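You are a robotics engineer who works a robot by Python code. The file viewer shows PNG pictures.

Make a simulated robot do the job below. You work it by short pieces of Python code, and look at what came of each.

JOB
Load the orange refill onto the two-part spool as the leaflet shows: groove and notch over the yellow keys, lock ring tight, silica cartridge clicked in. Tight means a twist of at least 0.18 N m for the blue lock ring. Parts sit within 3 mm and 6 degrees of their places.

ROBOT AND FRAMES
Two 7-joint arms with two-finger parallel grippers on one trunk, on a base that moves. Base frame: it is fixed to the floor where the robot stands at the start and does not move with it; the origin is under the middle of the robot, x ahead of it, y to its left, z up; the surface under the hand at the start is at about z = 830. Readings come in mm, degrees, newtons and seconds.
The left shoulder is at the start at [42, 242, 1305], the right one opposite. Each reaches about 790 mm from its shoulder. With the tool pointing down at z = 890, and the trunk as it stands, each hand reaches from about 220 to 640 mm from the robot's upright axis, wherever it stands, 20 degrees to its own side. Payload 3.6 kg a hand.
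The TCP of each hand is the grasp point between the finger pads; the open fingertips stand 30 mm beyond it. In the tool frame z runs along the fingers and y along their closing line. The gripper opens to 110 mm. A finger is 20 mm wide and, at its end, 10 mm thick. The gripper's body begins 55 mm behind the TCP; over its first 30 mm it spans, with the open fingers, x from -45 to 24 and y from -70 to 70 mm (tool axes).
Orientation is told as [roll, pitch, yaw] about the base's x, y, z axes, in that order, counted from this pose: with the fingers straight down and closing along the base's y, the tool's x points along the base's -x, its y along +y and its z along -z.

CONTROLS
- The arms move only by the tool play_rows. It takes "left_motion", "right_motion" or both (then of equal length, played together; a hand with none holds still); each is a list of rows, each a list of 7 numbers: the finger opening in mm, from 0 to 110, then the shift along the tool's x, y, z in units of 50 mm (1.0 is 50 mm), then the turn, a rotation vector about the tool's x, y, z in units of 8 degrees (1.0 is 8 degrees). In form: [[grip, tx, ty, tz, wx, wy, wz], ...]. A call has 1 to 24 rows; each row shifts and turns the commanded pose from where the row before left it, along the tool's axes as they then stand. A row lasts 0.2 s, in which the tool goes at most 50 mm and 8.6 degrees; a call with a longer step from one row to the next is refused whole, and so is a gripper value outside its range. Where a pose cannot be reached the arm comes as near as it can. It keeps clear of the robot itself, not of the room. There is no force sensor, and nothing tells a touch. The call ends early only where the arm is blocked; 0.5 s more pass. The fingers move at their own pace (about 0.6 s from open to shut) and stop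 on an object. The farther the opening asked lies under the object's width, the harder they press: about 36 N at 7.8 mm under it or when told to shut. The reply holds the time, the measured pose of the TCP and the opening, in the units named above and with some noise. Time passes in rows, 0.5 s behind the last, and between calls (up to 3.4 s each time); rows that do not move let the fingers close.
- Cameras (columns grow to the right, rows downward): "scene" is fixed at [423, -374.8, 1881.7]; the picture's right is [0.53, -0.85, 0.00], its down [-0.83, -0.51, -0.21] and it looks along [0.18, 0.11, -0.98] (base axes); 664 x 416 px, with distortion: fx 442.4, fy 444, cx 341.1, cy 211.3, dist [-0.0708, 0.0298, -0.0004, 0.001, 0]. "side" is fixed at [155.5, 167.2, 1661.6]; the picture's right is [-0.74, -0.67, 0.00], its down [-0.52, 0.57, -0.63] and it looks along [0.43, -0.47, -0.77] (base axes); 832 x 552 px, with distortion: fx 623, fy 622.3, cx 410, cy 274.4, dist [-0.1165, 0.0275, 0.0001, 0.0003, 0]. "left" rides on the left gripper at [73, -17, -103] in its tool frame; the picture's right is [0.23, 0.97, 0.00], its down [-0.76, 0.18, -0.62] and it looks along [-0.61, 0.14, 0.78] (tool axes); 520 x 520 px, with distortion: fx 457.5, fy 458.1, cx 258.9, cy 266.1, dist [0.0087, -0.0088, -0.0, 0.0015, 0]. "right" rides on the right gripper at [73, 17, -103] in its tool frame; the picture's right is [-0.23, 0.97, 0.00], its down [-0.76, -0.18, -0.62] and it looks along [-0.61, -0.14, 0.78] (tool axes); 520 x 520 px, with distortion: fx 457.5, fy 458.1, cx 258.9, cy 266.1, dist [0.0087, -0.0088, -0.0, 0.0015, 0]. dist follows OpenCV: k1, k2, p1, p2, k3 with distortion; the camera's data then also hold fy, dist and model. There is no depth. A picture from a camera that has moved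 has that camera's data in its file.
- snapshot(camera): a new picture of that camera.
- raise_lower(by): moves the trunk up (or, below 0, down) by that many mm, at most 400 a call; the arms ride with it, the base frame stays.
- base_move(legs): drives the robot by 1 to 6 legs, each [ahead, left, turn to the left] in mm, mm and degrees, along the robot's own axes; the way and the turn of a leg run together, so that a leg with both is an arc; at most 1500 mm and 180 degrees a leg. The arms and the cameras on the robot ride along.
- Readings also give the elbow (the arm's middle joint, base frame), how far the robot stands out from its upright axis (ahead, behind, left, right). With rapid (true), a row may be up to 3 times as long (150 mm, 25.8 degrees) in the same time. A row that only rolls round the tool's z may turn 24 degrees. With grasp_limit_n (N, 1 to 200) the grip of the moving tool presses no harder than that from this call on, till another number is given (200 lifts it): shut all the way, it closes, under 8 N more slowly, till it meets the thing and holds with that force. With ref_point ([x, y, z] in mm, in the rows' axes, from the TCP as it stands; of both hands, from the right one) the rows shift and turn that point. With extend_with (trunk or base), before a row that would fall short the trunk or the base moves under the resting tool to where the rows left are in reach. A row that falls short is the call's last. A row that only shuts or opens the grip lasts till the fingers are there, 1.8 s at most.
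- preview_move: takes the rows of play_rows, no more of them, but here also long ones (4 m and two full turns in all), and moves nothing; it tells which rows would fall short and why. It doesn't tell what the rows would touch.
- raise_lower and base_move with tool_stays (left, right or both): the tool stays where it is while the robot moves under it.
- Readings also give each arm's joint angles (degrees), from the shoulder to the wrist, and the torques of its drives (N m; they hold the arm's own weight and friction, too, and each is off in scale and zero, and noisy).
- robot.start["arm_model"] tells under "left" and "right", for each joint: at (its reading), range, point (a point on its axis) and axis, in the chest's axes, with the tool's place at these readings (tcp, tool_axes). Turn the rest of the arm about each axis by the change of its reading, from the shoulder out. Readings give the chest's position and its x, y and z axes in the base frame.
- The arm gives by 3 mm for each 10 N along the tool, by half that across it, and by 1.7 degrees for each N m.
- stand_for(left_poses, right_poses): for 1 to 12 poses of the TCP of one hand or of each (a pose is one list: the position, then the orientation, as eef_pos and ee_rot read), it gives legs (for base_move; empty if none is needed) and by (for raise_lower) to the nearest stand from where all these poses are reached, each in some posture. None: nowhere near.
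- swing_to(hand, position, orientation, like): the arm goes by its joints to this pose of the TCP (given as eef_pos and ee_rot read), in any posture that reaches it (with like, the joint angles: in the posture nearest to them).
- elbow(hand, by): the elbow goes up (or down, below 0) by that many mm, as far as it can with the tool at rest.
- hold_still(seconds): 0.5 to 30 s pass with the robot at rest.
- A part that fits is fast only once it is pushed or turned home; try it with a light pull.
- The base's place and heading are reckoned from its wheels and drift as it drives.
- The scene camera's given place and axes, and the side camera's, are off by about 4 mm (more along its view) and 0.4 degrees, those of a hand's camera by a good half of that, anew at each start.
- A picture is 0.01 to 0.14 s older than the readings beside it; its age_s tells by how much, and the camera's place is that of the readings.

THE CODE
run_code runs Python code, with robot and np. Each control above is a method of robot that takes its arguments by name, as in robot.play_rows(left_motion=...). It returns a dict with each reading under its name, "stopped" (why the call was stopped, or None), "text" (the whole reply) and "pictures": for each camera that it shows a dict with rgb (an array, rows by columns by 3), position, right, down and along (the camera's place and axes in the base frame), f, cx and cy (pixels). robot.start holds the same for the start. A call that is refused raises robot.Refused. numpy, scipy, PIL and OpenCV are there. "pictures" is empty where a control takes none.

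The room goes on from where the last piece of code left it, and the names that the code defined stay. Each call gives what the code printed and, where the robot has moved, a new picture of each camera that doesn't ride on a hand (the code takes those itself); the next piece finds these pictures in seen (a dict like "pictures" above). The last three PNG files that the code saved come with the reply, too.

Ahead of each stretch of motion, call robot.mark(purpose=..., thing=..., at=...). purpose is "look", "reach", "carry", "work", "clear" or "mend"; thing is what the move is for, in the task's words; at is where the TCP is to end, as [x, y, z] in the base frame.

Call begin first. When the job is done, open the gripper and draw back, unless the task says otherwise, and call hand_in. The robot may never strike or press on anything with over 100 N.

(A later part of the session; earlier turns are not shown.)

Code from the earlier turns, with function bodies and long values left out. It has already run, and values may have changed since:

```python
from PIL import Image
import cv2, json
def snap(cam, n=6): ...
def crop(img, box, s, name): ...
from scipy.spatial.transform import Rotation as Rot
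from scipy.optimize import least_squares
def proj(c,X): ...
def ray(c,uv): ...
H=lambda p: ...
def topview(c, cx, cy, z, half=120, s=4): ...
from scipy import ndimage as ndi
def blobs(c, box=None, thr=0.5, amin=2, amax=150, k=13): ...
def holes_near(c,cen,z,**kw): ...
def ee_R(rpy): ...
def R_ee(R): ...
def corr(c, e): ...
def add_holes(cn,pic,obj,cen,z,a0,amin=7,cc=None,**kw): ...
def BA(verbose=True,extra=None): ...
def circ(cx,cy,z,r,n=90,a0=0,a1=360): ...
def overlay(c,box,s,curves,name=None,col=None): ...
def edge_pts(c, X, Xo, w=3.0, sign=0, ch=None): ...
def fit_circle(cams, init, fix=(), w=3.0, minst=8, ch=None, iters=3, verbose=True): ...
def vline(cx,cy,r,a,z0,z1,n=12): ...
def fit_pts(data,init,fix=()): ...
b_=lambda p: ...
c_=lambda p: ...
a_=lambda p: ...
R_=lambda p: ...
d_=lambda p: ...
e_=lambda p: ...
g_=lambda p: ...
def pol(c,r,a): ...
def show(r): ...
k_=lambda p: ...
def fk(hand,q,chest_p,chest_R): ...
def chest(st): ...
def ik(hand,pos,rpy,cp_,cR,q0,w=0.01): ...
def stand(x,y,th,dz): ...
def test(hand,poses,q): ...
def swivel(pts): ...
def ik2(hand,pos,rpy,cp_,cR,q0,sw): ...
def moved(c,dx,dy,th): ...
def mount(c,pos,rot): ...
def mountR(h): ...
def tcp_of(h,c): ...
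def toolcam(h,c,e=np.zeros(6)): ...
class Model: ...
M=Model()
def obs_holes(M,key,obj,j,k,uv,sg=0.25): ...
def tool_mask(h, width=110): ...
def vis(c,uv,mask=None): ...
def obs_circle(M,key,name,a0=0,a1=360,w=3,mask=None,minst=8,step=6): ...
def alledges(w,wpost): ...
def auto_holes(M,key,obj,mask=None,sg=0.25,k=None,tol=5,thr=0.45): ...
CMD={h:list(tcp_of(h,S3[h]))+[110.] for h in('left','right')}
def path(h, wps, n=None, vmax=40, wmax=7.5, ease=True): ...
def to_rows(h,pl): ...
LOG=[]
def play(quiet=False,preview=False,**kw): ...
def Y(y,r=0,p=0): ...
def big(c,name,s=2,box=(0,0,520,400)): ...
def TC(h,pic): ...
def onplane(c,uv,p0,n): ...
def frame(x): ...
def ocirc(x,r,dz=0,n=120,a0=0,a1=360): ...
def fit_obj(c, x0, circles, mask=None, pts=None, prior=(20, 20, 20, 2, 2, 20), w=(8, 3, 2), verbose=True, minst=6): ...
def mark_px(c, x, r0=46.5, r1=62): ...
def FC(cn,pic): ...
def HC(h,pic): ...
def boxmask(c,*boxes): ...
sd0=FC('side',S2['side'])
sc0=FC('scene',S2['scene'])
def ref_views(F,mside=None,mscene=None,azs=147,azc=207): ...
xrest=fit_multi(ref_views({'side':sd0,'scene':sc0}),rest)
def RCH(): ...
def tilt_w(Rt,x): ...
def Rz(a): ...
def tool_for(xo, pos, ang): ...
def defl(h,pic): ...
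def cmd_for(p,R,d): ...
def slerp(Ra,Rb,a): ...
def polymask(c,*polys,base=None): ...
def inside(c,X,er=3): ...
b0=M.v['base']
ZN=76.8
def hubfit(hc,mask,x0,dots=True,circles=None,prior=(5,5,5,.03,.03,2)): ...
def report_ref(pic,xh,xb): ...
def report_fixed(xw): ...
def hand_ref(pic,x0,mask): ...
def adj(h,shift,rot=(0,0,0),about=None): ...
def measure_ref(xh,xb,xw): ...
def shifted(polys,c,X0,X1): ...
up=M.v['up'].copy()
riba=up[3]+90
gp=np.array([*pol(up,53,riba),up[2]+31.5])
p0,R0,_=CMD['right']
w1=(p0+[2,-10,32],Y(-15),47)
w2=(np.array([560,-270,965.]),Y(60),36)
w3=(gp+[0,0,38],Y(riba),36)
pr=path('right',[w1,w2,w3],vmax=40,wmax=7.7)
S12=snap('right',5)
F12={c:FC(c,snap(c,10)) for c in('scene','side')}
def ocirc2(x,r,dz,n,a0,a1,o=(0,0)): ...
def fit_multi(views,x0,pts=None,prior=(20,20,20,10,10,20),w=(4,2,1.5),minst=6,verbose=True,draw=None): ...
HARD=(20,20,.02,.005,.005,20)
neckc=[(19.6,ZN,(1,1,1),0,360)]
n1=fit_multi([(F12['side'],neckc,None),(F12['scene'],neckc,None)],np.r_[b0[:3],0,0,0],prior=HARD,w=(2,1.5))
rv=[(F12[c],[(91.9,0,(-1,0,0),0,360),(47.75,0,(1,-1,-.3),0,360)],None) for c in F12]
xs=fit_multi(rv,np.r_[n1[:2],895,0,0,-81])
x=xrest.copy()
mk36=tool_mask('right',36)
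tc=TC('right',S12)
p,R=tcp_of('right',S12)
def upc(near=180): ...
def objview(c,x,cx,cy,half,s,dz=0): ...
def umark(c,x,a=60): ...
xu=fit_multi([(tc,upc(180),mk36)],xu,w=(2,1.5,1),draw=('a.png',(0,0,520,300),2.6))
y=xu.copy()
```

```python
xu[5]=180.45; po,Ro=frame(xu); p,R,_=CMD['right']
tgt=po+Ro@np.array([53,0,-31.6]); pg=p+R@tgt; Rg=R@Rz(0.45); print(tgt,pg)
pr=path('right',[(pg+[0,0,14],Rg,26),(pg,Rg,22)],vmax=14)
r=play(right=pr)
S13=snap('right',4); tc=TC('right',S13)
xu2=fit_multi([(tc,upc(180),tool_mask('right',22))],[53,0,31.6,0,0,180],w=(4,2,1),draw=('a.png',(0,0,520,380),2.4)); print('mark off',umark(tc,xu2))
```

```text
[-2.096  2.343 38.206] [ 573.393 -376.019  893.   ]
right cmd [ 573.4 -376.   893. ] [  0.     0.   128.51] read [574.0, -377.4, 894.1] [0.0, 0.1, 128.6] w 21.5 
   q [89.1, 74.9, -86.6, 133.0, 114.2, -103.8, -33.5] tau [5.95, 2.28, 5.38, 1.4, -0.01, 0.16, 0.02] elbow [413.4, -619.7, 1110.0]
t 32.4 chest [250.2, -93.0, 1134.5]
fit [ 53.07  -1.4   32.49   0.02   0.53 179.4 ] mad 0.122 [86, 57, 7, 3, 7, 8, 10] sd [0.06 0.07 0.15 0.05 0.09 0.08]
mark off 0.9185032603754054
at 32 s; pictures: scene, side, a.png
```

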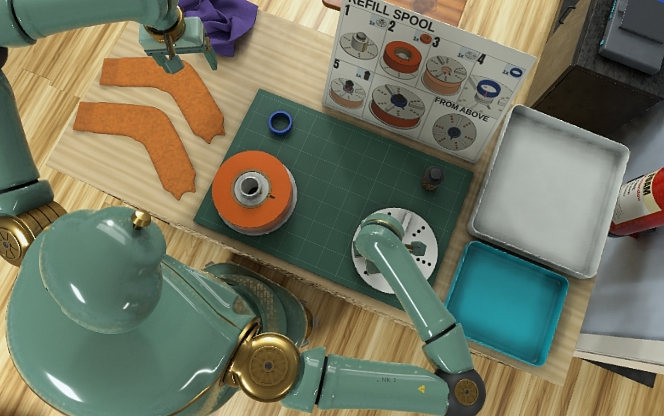

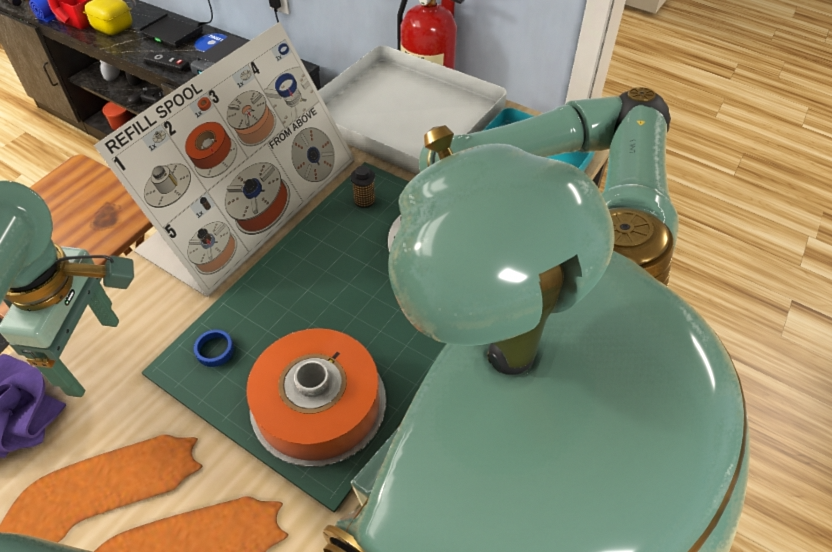

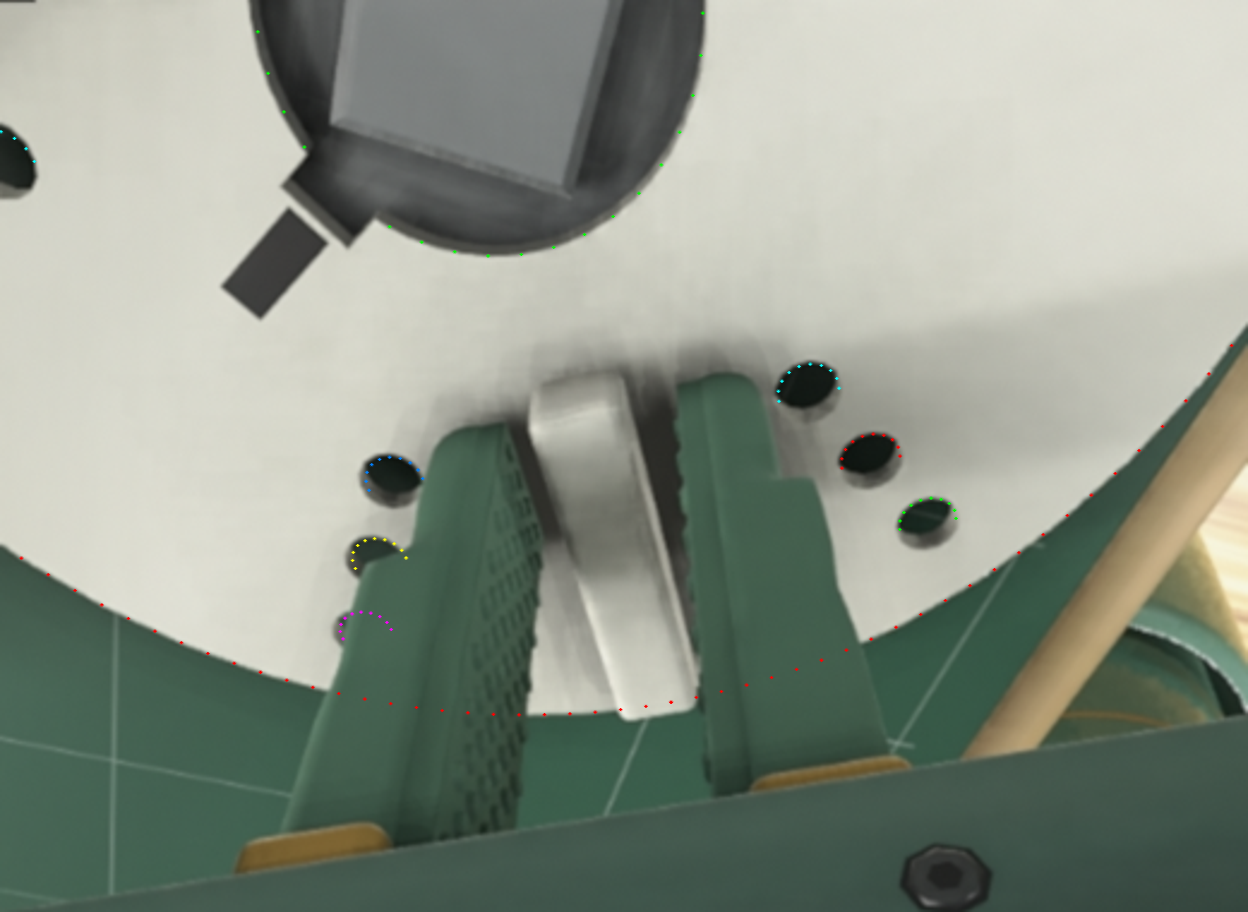

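```python
p,R,_=CMD['right']; p1=p+R@np.array([0,-1.2,1.0])
r=play(right=[(p1,R,14),(p1,R,0)])
hubp=n1[:2].copy(); keya=-81.35
robot.mark(purpose='carry',thing='upper spool flange',at=[*map(float,pol(hubp,53,keya+60)),931.0])
r=play(right=path('right',[(p1+[0,0,28],R,0)],vmax=14))
S14=snap('right',4); tc=TC('right',S14); mk10=tool_mask('right',10)
def upc(near=180,hole=True):
    cs=[(100,0,(-1,-1,-1),0,360)]+([(24.1,0,(1,1,1),75,405)] if hole else [])
    for k in range(6):
        for r_ in(58,72,86): cs.append((4.25,0,(1,1,1),near-95,near+95,pol([0,0],r_,30+60*k)))
    return cs
xu3=fit_multi([(tc,upc(180),mk10)],[53,0,31.6,0,0,180],w=(4,2,1),draw=('a.png',(0,0,520,380),2.4)); print('mark off',umark(tc,xu3))
p,R=tcp_of('right',S14); print(p+R@xu3[:3],tilt_w(R,xu3))
```

```text
right cmd [ 574.3 -375.3  892. ] [  0.     0.   128.51] read [574.5, -377.1, 894.3] [0.1, 0.2, 128.6] w 11.2 
   q [89.1, 74.6, -86.6, 132.7, 114.3, -104.1, -33.4] tau [6.4, 1.16, 4.76, 0.86, -0.17, 0.18, 0.09] elbow [416.4, -613.0, 1105.5]
t 32.9 chest [249.2, -92.9, 1133.8]
right cmd [ 574.3 -375.3  920. ] [  0.     0.   128.51] read [575.5, -377.1, 919.8] [0.0, 0.2, 128.6] w 0.0 
   q [92.7, 75.0, -85.0, 133.4, 120.5, -108.2, -31.5] tau [7.92, 1.0, 6.01, 0.14, 0.01, -0.06, 0.02] elbow [414.7, -619.8, 1115.7]
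t 33.8 chest [249.1, -93.4, 1134.8]
fit [ 55.94   0.01  35.04   3.34  -6.65 176.2 ] mad 0.249 [22, 18, 8, 1, 1, 2] sd [0.19 0.11 0.37 0.14 0.3  0.11]
mark off -0.8290719056979108
[ 611.18  -420.716  884.869] [7.272 1.483]
at 34 s; pictures: scene, side, a.png
```

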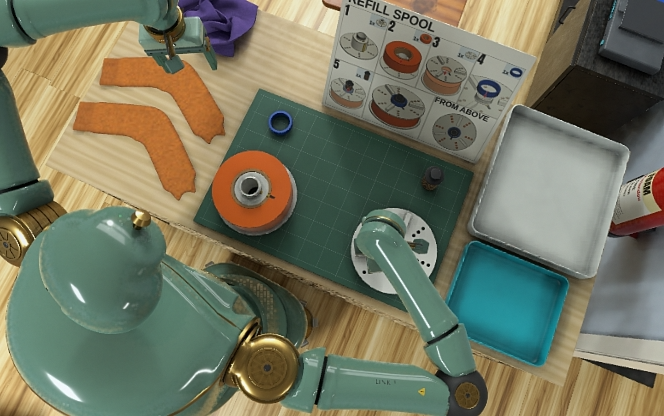

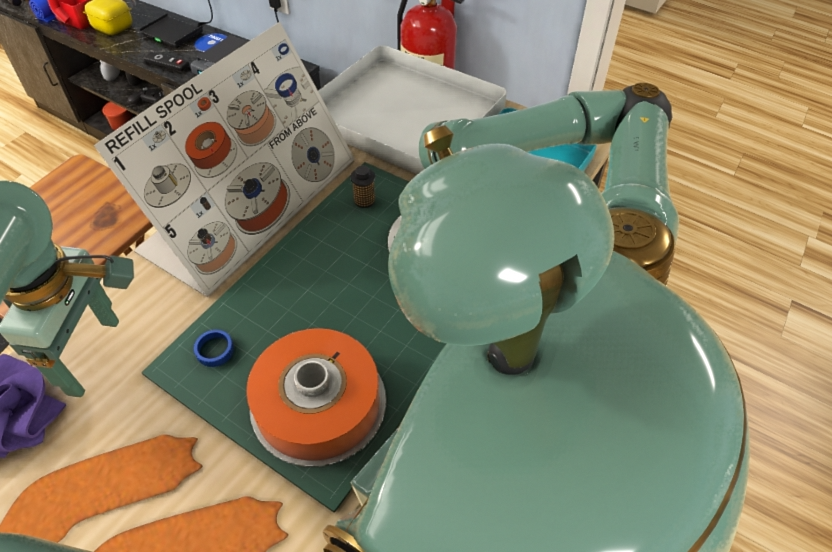

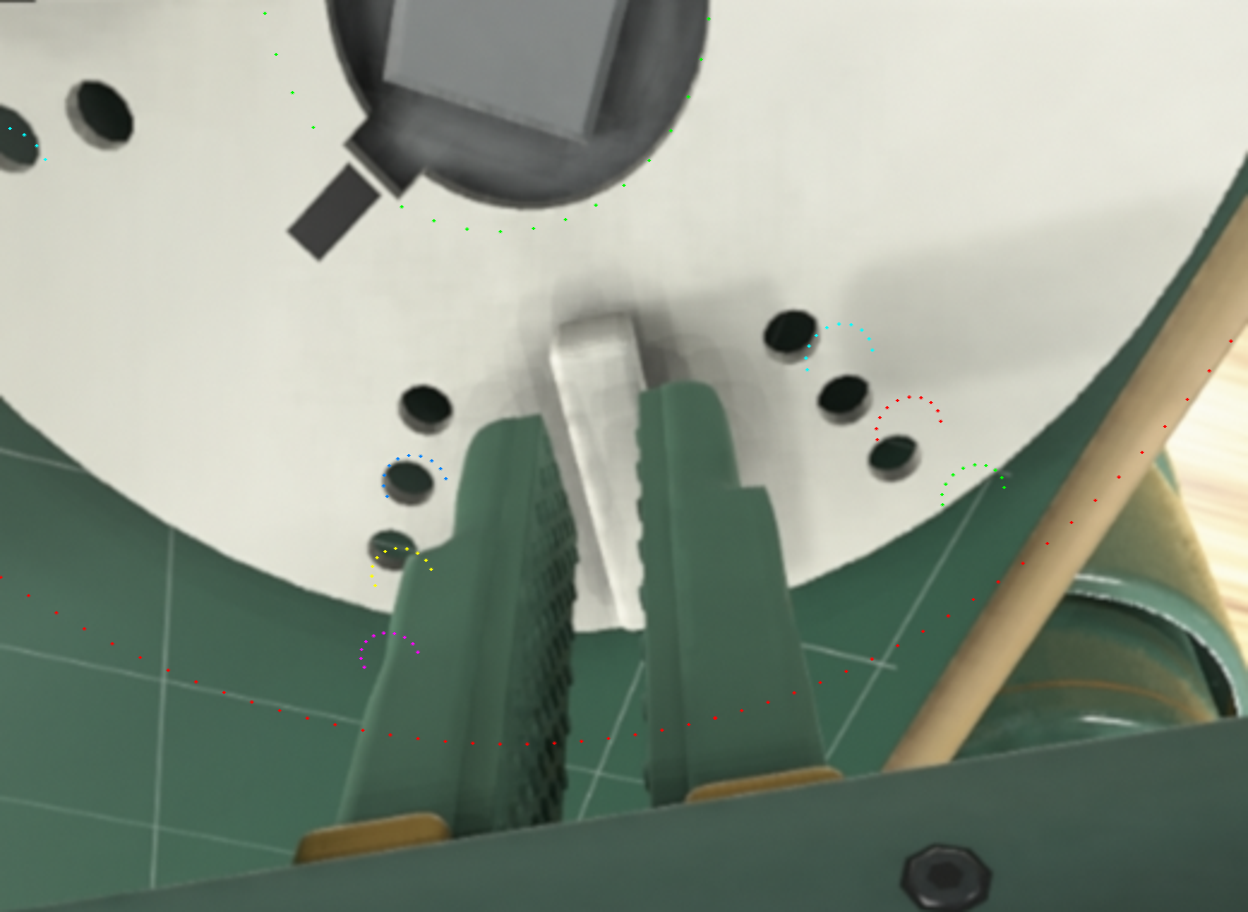

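```python
for r_ in LOG[-4:]: print(r_['text'],'\n')
s=robot.snapshot(camera='right'); print(s['text'], s['pictures']['right']['age_s']); big(s['pictures']['right'],'a.png')
xu4=fit_multi([(TC('right',S14),upc(180),tool_mask('right',13))],[53,0,58.5,0,0,180],w=(6,4,2,1)); p,R=tcp_of('right',S14); print(p+R@xu4[:3],tilt_w(R,xu4),umark(TC('right',S14),xu4))
print(len(path('right',[(CMD['right'][0]+[0,0,28],CMD['right'][1],0)],vmax=14)))
```

```text
t: 31.4
left_eef_pos: [681.0, 136.6, 1089.6]
left_ee_rot: [0.0, 0.1, 35.1]
left_width: 84.9
left_joint angles: [137.9, 36.1, -114.8, 93.3, 152.2, -105.7, 114.4]
left_joint torques: [14.38, -0.47, 9.27, -1.91, 0.04, 0.24, -0.22]
left_elbow: [458.0, 328.9, 1278.0]
right_eef_pos: [578.7, -374.4, 931.4]
right_ee_rot: [-0.1, 0.3, 129.0]
right_width: 35.6
right_joint angles: [95.3, 74.6, -85.1, 133.0, 123.3, -109.9, -31.1]
right_joint torques: [8.28, 0.7, 6.19, 0.44, 0.24, 0.06, 0.04]
right_elbow: [419.6, -618.6, 1118.5]
right joints allow a turn about the tool's z of: [210.0, -140.0]
trunk travel left (down, up): [-248.0, 515.0]
robot x, y, heading: [182.1, -98.8, 4.3]
stands out: [573.0, 315.0, 480.0, 600.0]
chest position: [250.5, -93.1, 1134.4]
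chest axes: [[0.9773, 0.0717, -0.1992], [-0.0732, 0.9973, 0.0001], [0.1987, 0.0145, 0.98]] 

t: 32.4
left_eef_pos: [679.7, 137.2, 1090.3]
left_ee_rot: [0.0, 0.1, 35.1]
left_width: 84.9
left_joint angles: [137.9, 36.1, -114.8, 93.3, 152.2, -105.7, 114.3]
left_joint torques: [14.23, 0.08, 8.77, -2.36, 0.0, 0.29, -0.24]
left_elbow: [458.0, 328.9, 1278.0]
right_eef_pos: [574.0, -377.4, 894.1]
right_ee_rot: [0.0, 0.1, 128.6]
right_width: 21.5
right_joint angles: [89.1, 74.9, -86.6, 133.0, 114.2, -103.8, -33.5]
right_joint torques: [5.95, 2.28, 5.38, 1.4, -0.01, 0.16, 0.02]
right_elbow: [413.4, -619.7, 1110.0]
right joints allow a turn about the tool's z of: [210.0, -140.0]
trunk travel left (down, up): [-248.0, 515.0]
robot x, y, heading: [182.1, -98.8, 4.3]
stands out: [572.0, 315.0, 480.0, 600.0]
chest position: [250.2, -93.0, 1134.5]
chest axes: [[0.9774, 0.0717, -0.1989], [-0.0732, 0.9973, -0.0001], [0.1983, 0.0147, 0.98]] 

t: 32.9
left_eef_pos: [679.2, 137.1, 1090.3]
left_ee_rot: [0.0, 0.2, 35.0]
left_width: 84.9
left_joint angles: [137.9, 36.1, -114.8, 93.3, 152.2, -105.7, 114.3]
left_joint torques: [13.98, 0.03, 8.8, -1.92, -0.02, 0.3, -0.24]
left_elbow: [463.0, 325.3, 1280.7]
right_eef_pos: [574.5, -377.1, 894.3]
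right_ee_rot: [0.1, 0.2, 128.6]
right_width: 11.2
right_joint angles: [89.1, 74.6, -86.6, 132.7, 114.3, -104.1, -33.4]
right_joint torques: [6.4, 1.16, 4.76, 0.86, -0.17, 0.18, 0.09]
right_elbow: [416.4, -613.0, 1105.5]
right joints allow a turn about the tool's z of: [210.0, -140.0]
trunk travel left (down, up): [-248.0, 515.0]
robot x, y, heading: [182.1, -98.8, 4.3]
stands out: [572.0, 315.0, 480.0, 599.0]
chest position: [249.2, -92.9, 1133.8]
chest axes: [[0.9775, 0.0715, -0.1983], [-0.073, 0.9973, -0.0002], [0.1978, 0.0146, 0.9801]] 

t: 33.8
left_eef_pos: [680.1, 137.0, 1090.1]
left_ee_rot: [-0.1, 0.2, 35.2]
left_width: 84.9
left_joint angles: [137.9, 36.1, -114.8, 93.2, 152.2, -105.7, 114.4]
left_joint torques: [14.59, 0.04, 9.13, -2.02, 0.01, 0.25, -0.22]
left_elbow: [460.6, 328.1, 1279.0]
right_eef_pos: [575.5, -377.1, 919.8]
right_ee_rot: [0.0, 0.2, 128.6]
right_width: 0.0
right_joint angles: [92.7, 75.0, -85.0, 133.4, 120.5, -108.2, -31.5]
right_joint torques: [7.92, 1.0, 6.01, 0.14, 0.01, -0.06, 0.02]
right_elbow: [414.7, -619.8, 1115.7]
right joints allow a turn about the tool's z of: [200.0, -140.0]
trunk travel left (down, up): [-248.0, 515.0]
robot x, y, heading: [182.1, -98.7, 4.3]
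stands out: [573.0, 315.0, 480.0, 601.0]
chest position: [249.1, -93.4, 1134.8]
chest axes: [[0.9773, 0.0718, -0.1993], [-0.0733, 0.9973, 0.0001], [0.1988, 0.0145, 0.9799]] 

taken 0.086
fit [ 50.37   0.11  58.1   -0.12   0.3  180.89] mad 0.099 [103, 46, 9, 6, 1, 9, 3, 9, 9, 9] sd [0.05 0.05 0.11 0.05 0.08 0.06]
[ 607.644 -416.416  861.808] [-0.304 -0.142] 0.26880330431638444
2
at 34 s; pictures: a.png
```

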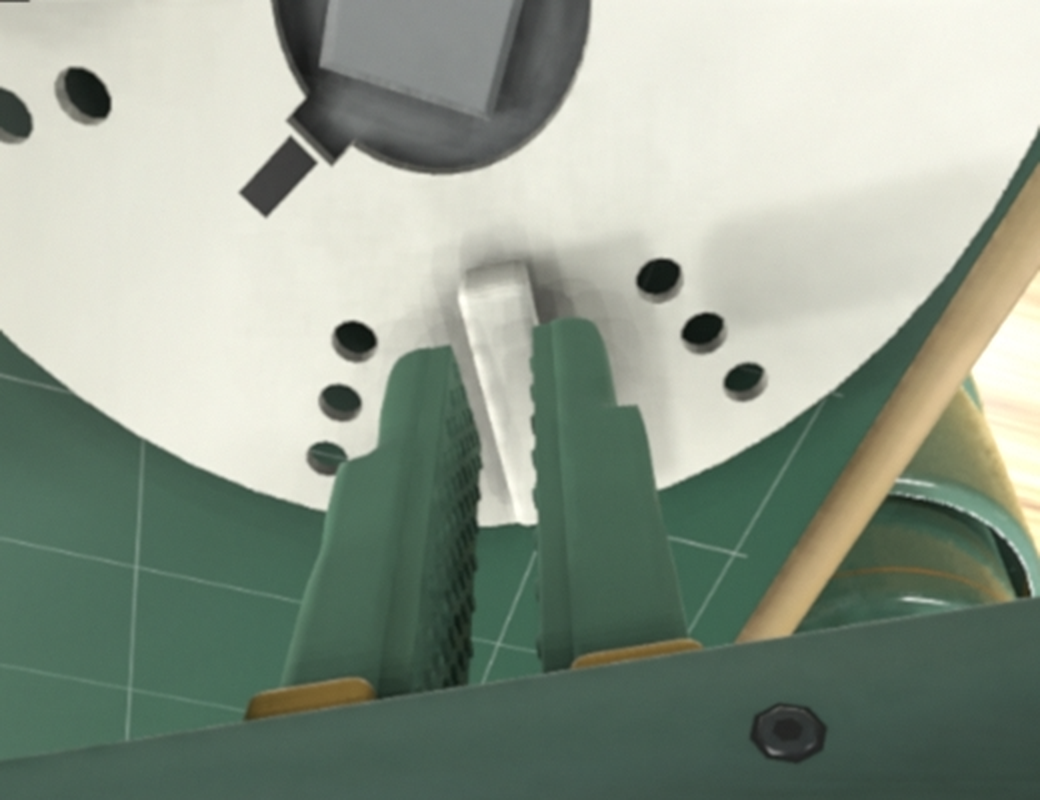

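```python
xu4[5]+=0.2; po,Ro=frame(xu4); p,R,_=CMD['right']
tgt=po+Ro@np.array([53,0,-31.2]); pg=p+R@tgt; Rg=R@Rz(xu4[5]-180); print(tgt,pg)
robot.mark(purpose='mend',thing='upper spool flange',at=pg.tolist())
r=play(right=[(p,R,26),(p-[0,0,3],R,26)])
assert r['right_width']>22
r=play(right=path('right',[(pg,Rg,26)],vmax=9))
S15=snap('right',3); tc=TC('right',S15)
xu5=fit_multi([(tc,upc(180),tool_mask('right',26))],[53,0,31.6,0,0,180],w=(4,2,1),draw=('a.png',(0,0,520,380),2.4)); print('mark off',umark(tc,xu5))
```

```text
[-2.785 -0.964 27.177] [ 573.352 -372.492  892.824]
right cmd [ 574.3 -375.3  917. ] [  0.     0.   128.51] read [575.9, -375.7, 916.4] [0.0, 0.1, 128.6] w 26.4 
   q [92.1, 74.7, -85.2, 133.2, 119.6, -107.6, -31.7] tau [7.17, 1.47, 5.86, 0.3, -0.02, 0.12, 0.04] elbow [415.6, -619.0, 1113.6]
t 34.7 chest [249.0, -93.3, 1134.8]
right cmd [ 573.4 -372.5  892.8] [  0.     0.   127.42] read [575.8, -373.3, 893.3] [0.1, 0.4, 127.7] w 25.7 
   q [88.7, 74.0, -86.2, 132.8, 114.2, -104.4, -31.6] tau [6.08, 0.67, 3.93, 1.18, 0.37, 0.24, 0.01] elbow [416.1, -616.3, 1107.0]
t 35.8 chest [250.0, -93.3, 1135.1]
fit [ 53.2    0.69  32.39  -0.03   0.45 179.84] mad 0.116 [85, 57, 1, 4, 7, 8, 8] sd [0.06 0.06 0.13 0.05 0.08 0.08]
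mark off 0.3986104733164217
at 36 s; pictures: scene, side, a.png
```

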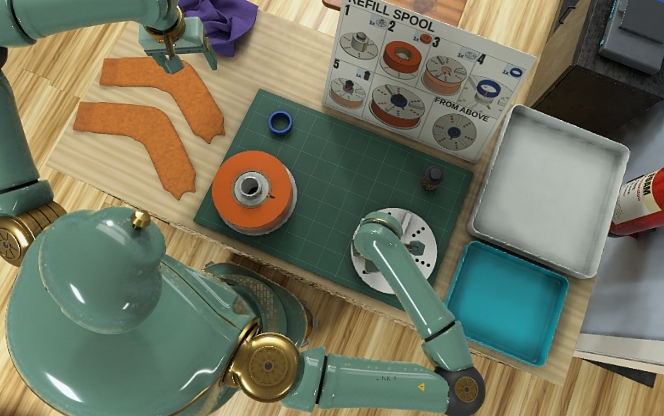

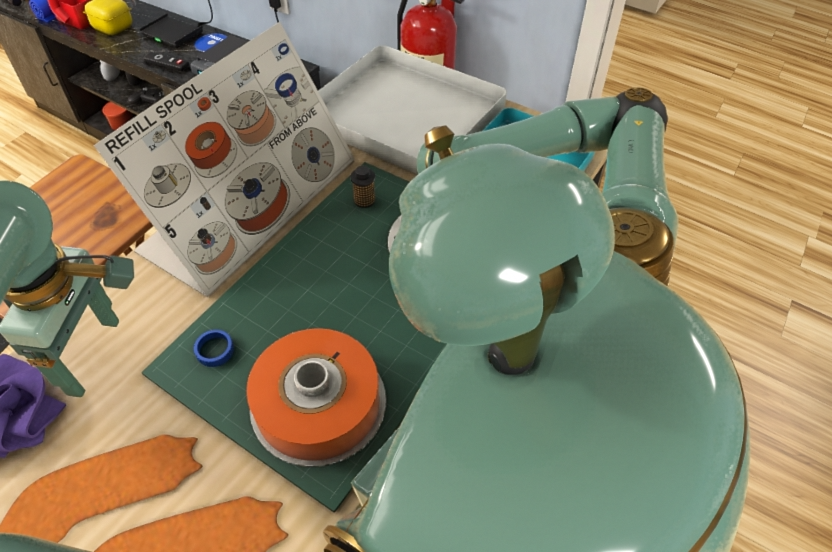

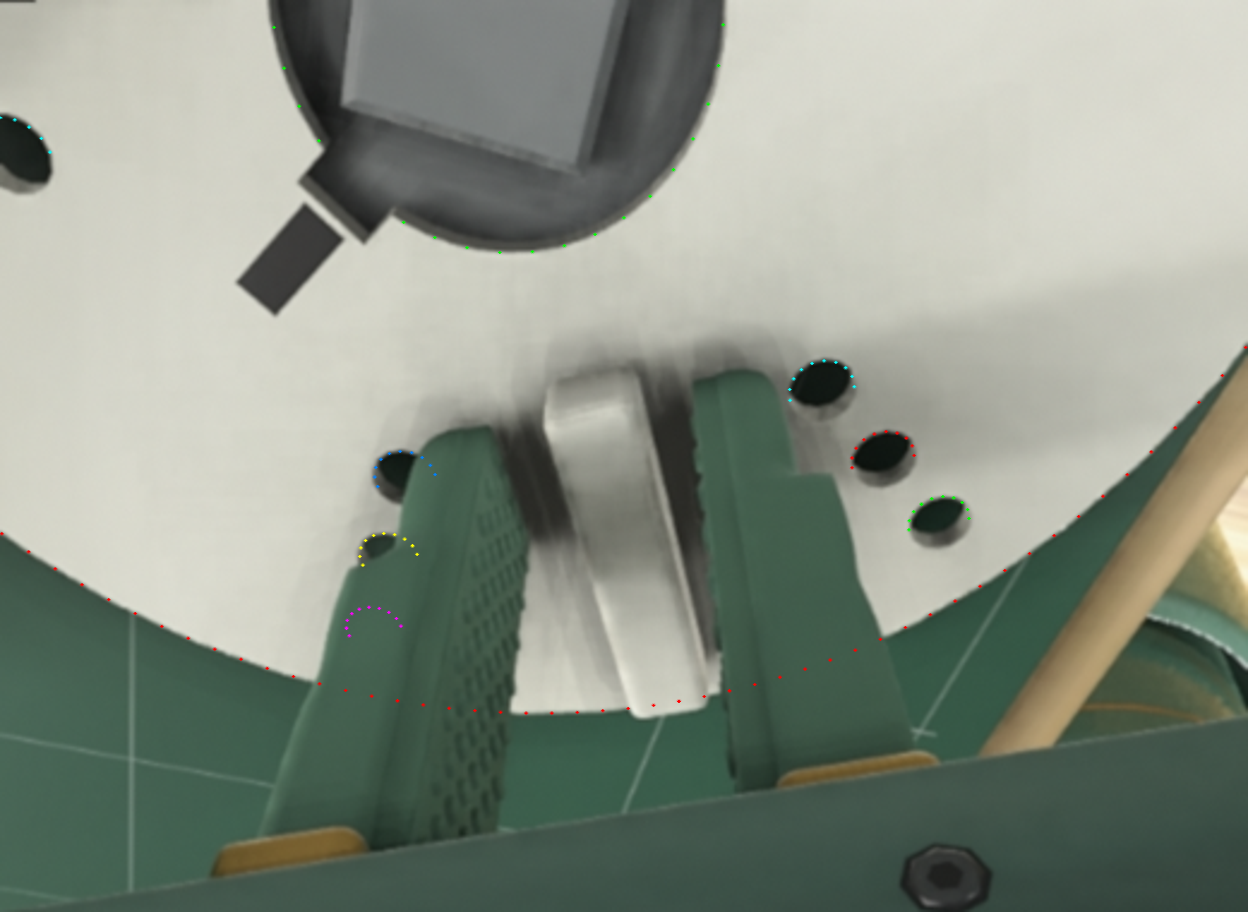

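```python
p,R,_=CMD['right']; p1=p+R@np.array([0,0.6,1.0])
r=play(right=[(p1,R,0)]*4,grasp_limit_n=200)
S16=snap('right',3); big(S16,'a.png')
```

```text
right cmd [ 572.9 -372.9  891.8] [  0.     0.   127.42] read [574.4, -373.3, 893.9] [0.0, 0.3, 127.6] w 11.1 
   q [88.7, 74.1, -86.2, 133.2, 114.1, -104.5, -31.3] tau [5.71, 1.32, 5.02, 0.94, -0.2, 0.42, 0.0] elbow [416.1, -616.3, 1107.0]
t 36.6 chest [250.1, -93.2, 1134.9]
at 37 s; pictures: scene, side, a.png
```

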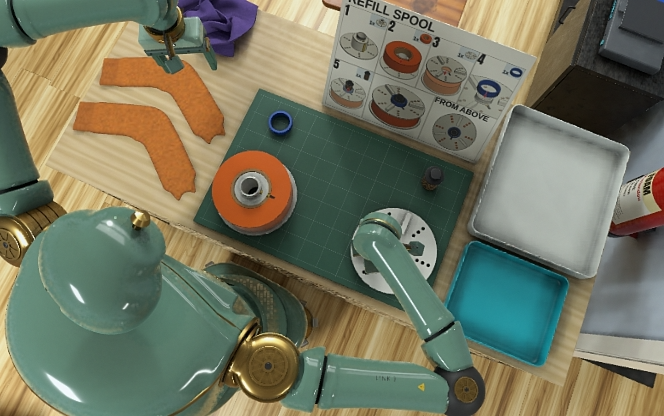

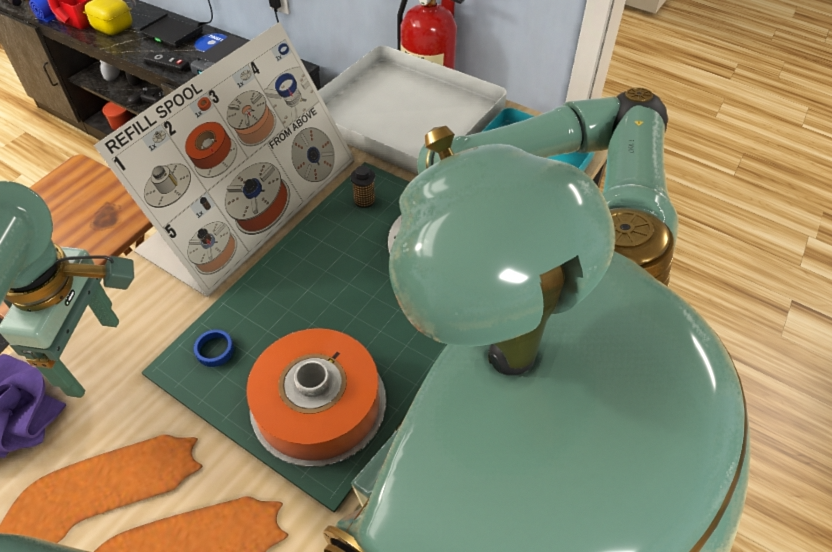

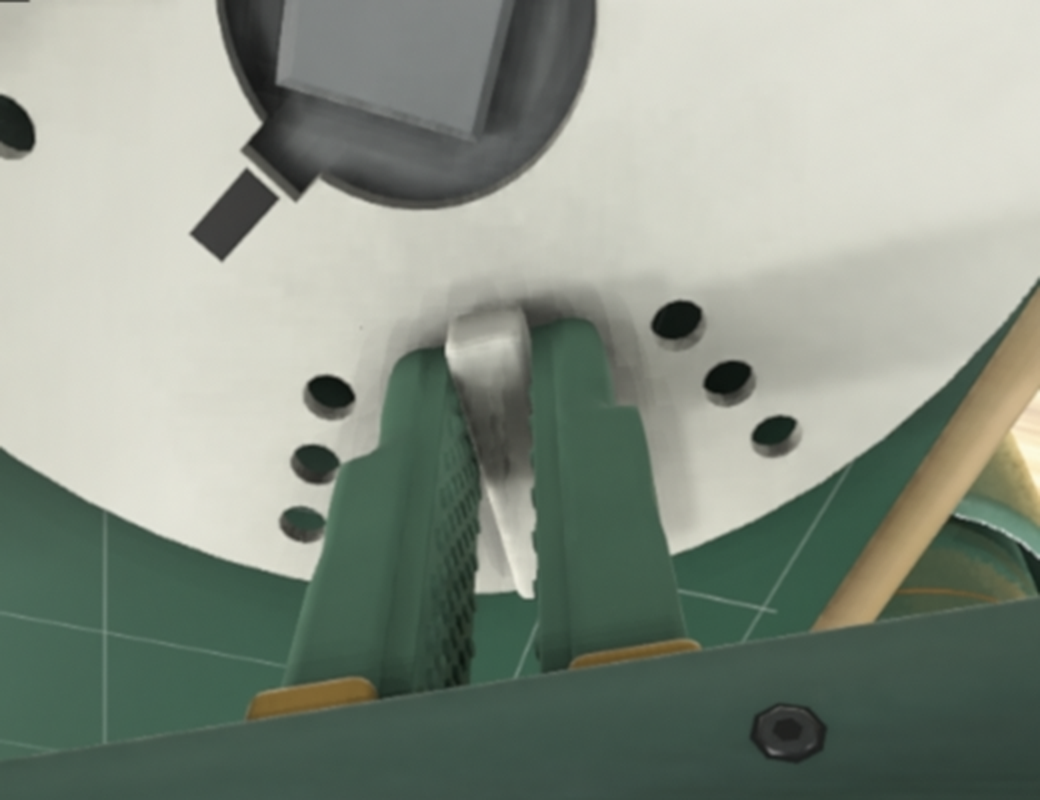

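```python
mk11=tool_mask('right',11)
xu6=fit_multi([(TC('right',S16),upc(180),mk11)],xu5,w=(4,2,1))
robot.mark(purpose='carry',thing='upper spool flange',at=[*map(float,pol(hubp,53,keya+60)),931.0])
p,R,_=CMD['right']
r=play(right=[(p+[0,0,z],R,0) for z in(2,5.5,10)])
S17=snap('right',3); tc=TC('right',S17)
xu7=fit_multi([(tc,upc(180),mk11)],xu6,w=(8,4,2,1),draw=('a.png',(0,0,520,380),2.4)); print('mark off',umark(tc,xu7))
p,R=tcp_of('right',S17); print(p+R@xu7[:3],tilt_w(R,xu7))
```

```text
fit [ 53.51  -0.19  32.24  -0.     0.53 180.12] mad 0.125 [92, 57, 10, 7, 4, 11, 11, 11] sd [0.05 0.06 0.16 0.04 0.1  0.07]
right cmd [ 572.9 -372.9  901.8] [  0.     0.   127.42] read [573.6, -372.5, 898.6] [0.1, 0.1, 127.6] w 11.1 
   q [89.5, 74.4, -85.8, 133.5, 115.7, -105.3, -31.0] tau [8.49, 2.21, 6.23, 1.63, 0.03, -0.07, 0.05] elbow [419.0, -618.5, 1108.8]
t 37.7 chest [251.0, -94.1, 1132.9]
fit [ 53.49  -0.42  32.53  -0.11   0.34 180.02] mad 0.132 [91, 57, 10, 7, 4, 11, 11, 11] sd [0.06 0.06 0.15 0.04 0.1  0.07]
mark off 0.2776836193621297
[ 606.91  -414.451  867.229] [-0.411 -0.01 ]
at 38 s; pictures: scene, side, a.png
```

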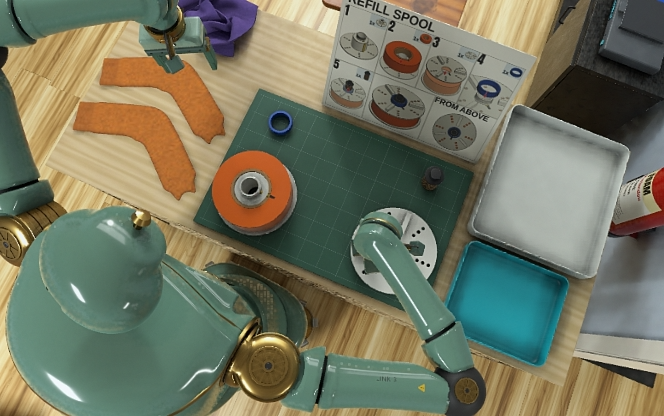

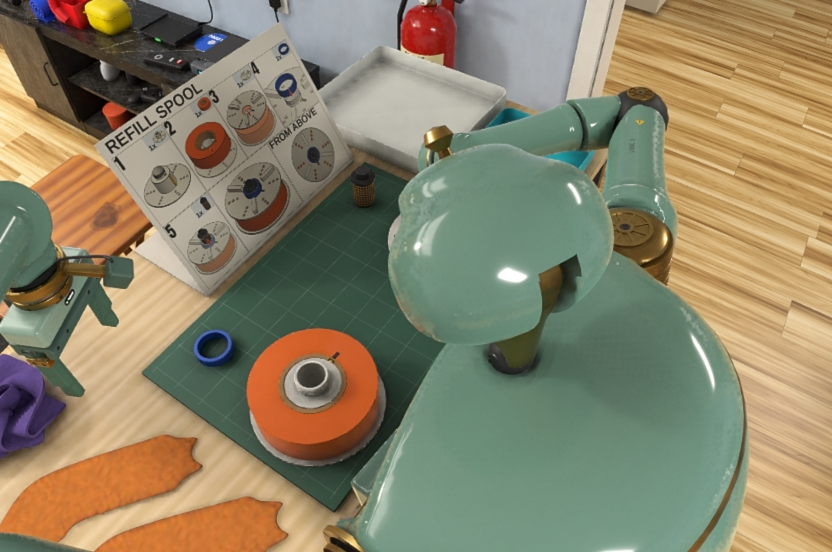

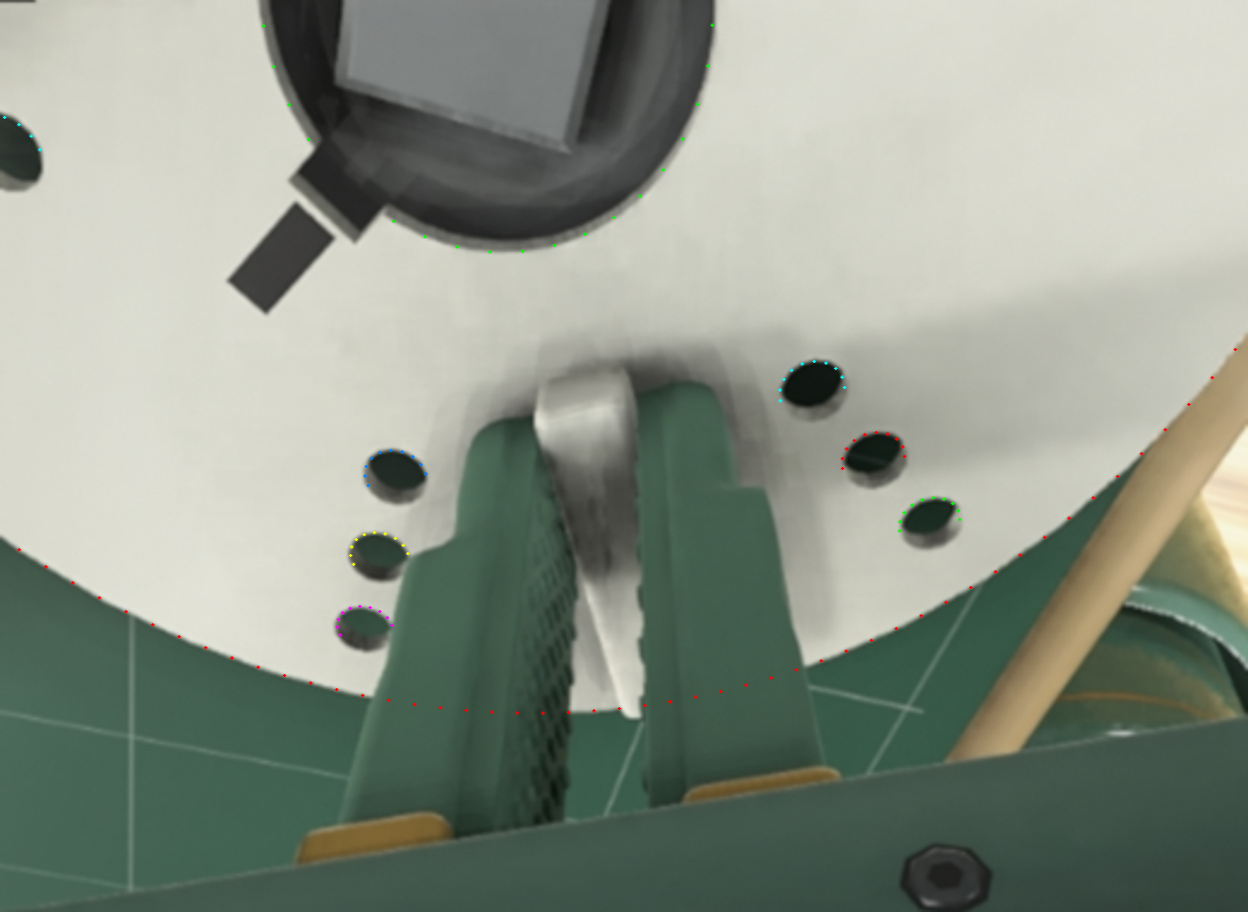

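```python
p,R,_=CMD['right']
r=play(right=[(p+[0,0,z],R,0) for z in(4,10,17,24,30)])
S18=snap('right',3); tc=TC('right',S18)
xu8=fit_multi([(tc,upc(180),mk11)],xu7,w=(6,3,2,1),draw=('a.png',(0,0,520,380),2.4)); print('mark off',umark(tc,xu8))
p,R=tcp_of('right',S18); print(p+R@xu8[:3],tilt_w(R,xu8))
```

```text
right cmd [ 572.9 -372.9  931.8] [  0.     0.   127.42] read [573.1, -373.4, 931.0] [0.0, 0.2, 127.6] w 11.1 
   q [94.0, 74.7, -84.0, 134.1, 123.4, -110.4, -28.4] tau [7.69, 0.58, 5.62, 0.11, 0.05, -0.05, 0.0] elbow [419.8, -616.6, 1120.1]
t 39.0 chest [250.8, -94.0, 1133.0]
fit [ 53.6   -0.55  32.47  -0.18   0.31 179.9 ] mad 0.137 [80, 56, 10, 7, 4, 11, 11, 11] sd [0.06 0.06 0.17 0.04 0.11 0.06]
mark off 0.15680254447505312
[ 606.776 -415.677  898.778] [-0.478 -0.119]
at 39 s; pictures: scene, side, a.png
```

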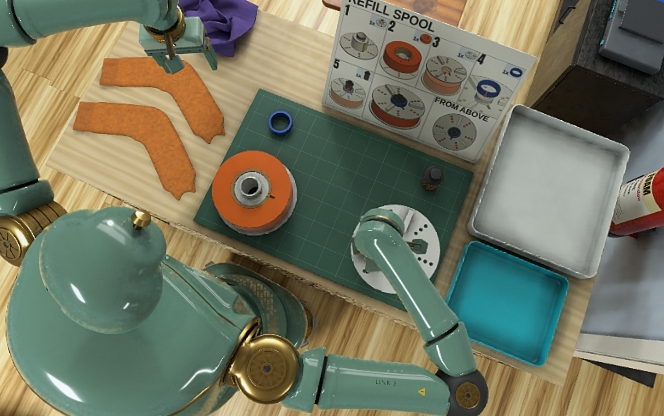

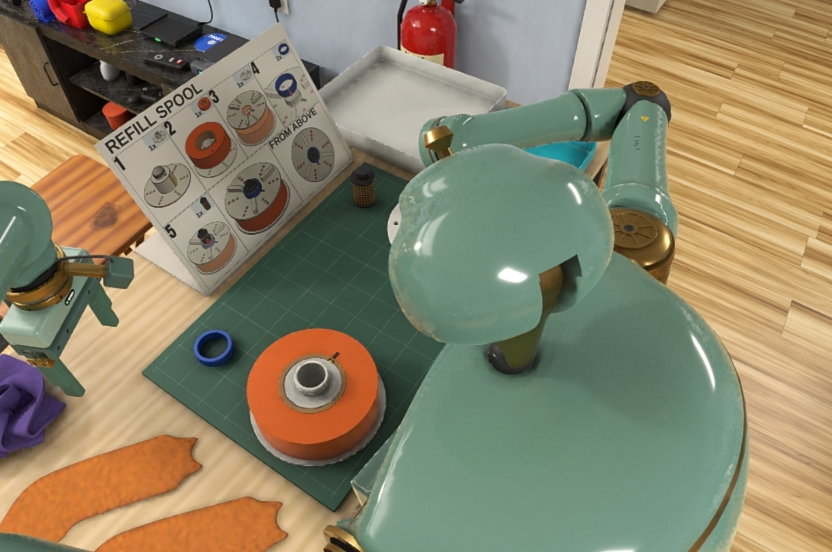

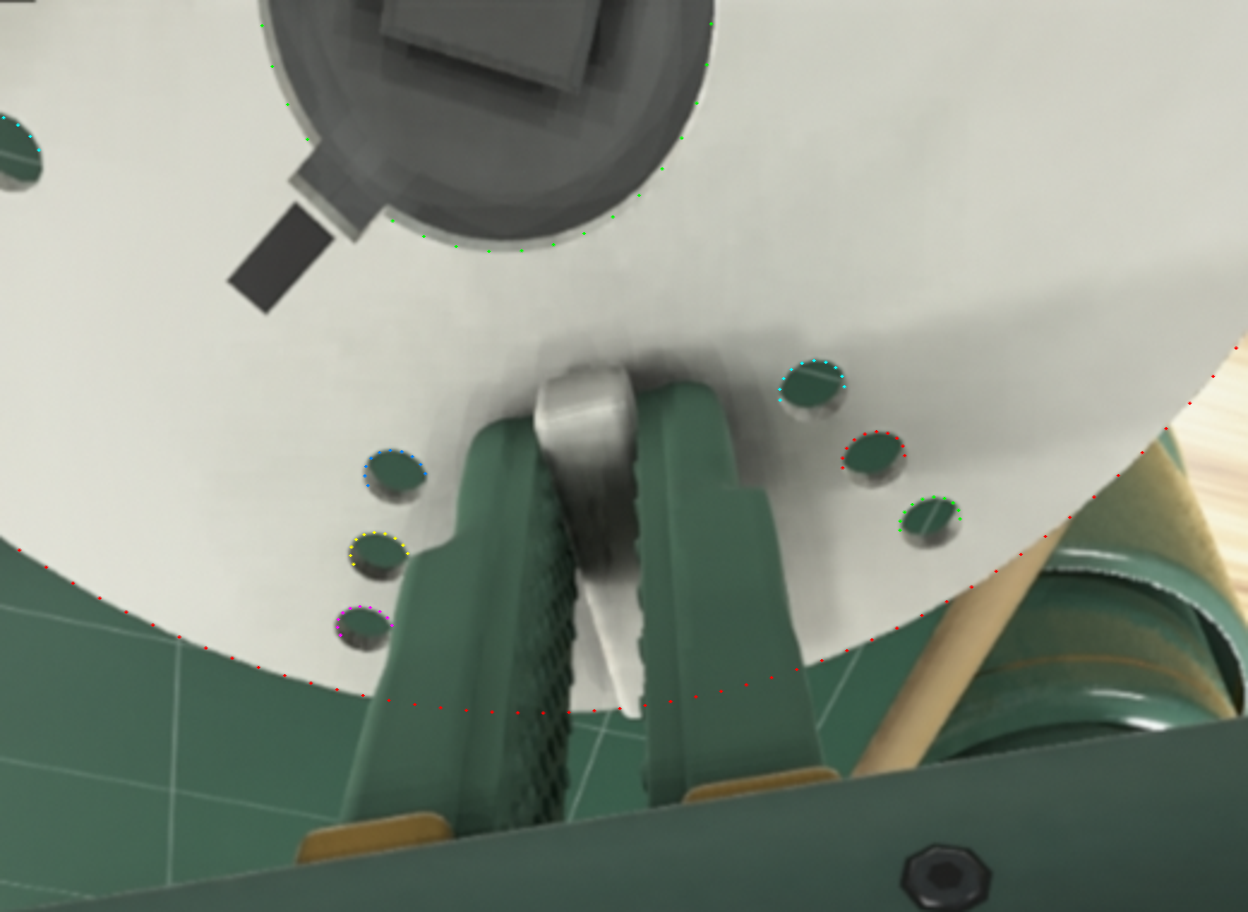

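```python
xu8=np.array([53.52,-0.42,32.45,-0.1,0.1,180.15])
d=defl('right',S18); print(d[0],np.degrees(Rot.from_matrix(d[1]).as_rotvec()))
d=(d[0]*0.5,Rot.from_rotvec(Rot.from_matrix(d[1]).as_rotvec()*0.5).as_matrix())
p,R=tcp_of('right',S18); c0=p+R@xu8[:3]; a0=127.5; a1=keya+60; c1=np.array([*hubp,926.5])
wps=[]
for t,z in((.2,924),(.4,938),(.6,940),(.8,937),(1,926.5)):
    c=c0+(c1-c0)*t; c[2]=z
    if t==.8: c[:2]=c0[:2]+(c1-c0)[:2]*.86
    wps.append((*cmd_for(*tool_for(xu8,c,a0+(a1-a0)*t),d),0))
pr=path('right',wps,vmax=35,wmax=7.5); print(len(pr)); play(preview=True,right=pr)
r=play(right=pr)
S19=snap('right',4); tc=TC('right',S19); big(S19,'a.png',2.4); F19={c:FC(c,snap(c,8)) for c in('scene','side')}
crop(F19['side']['rgb'],(225,290,400,480),6,'b.png'); crop(F19['scene']['rgb'],(190,130,315,250),8,'c.png')
```

```text
[ 0.933 -0.273  0.706] [-0.022  0.138 -0.106]
21
every row is in reach
right cmd [602.9 -81.2 959.4] [ -0.11  -0.17 -21.25] read [602.3, -82.0, 955.8] [-0.3, -0.5, -21.1] w 11.1 
   q [123.9, 12.6, -110.9, 107.1, 130.9, -82.9, 136.5] tau [13.75, 1.07, 6.06, -1.28, 0.1, 0.21, 0.04] elbow [577.3, -351.8, 1241.4]
t 43.5 chest [251.0, -93.9, 1133.0]
at 43 s; pictures: scene, side, a.png, b.png, c.png
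```

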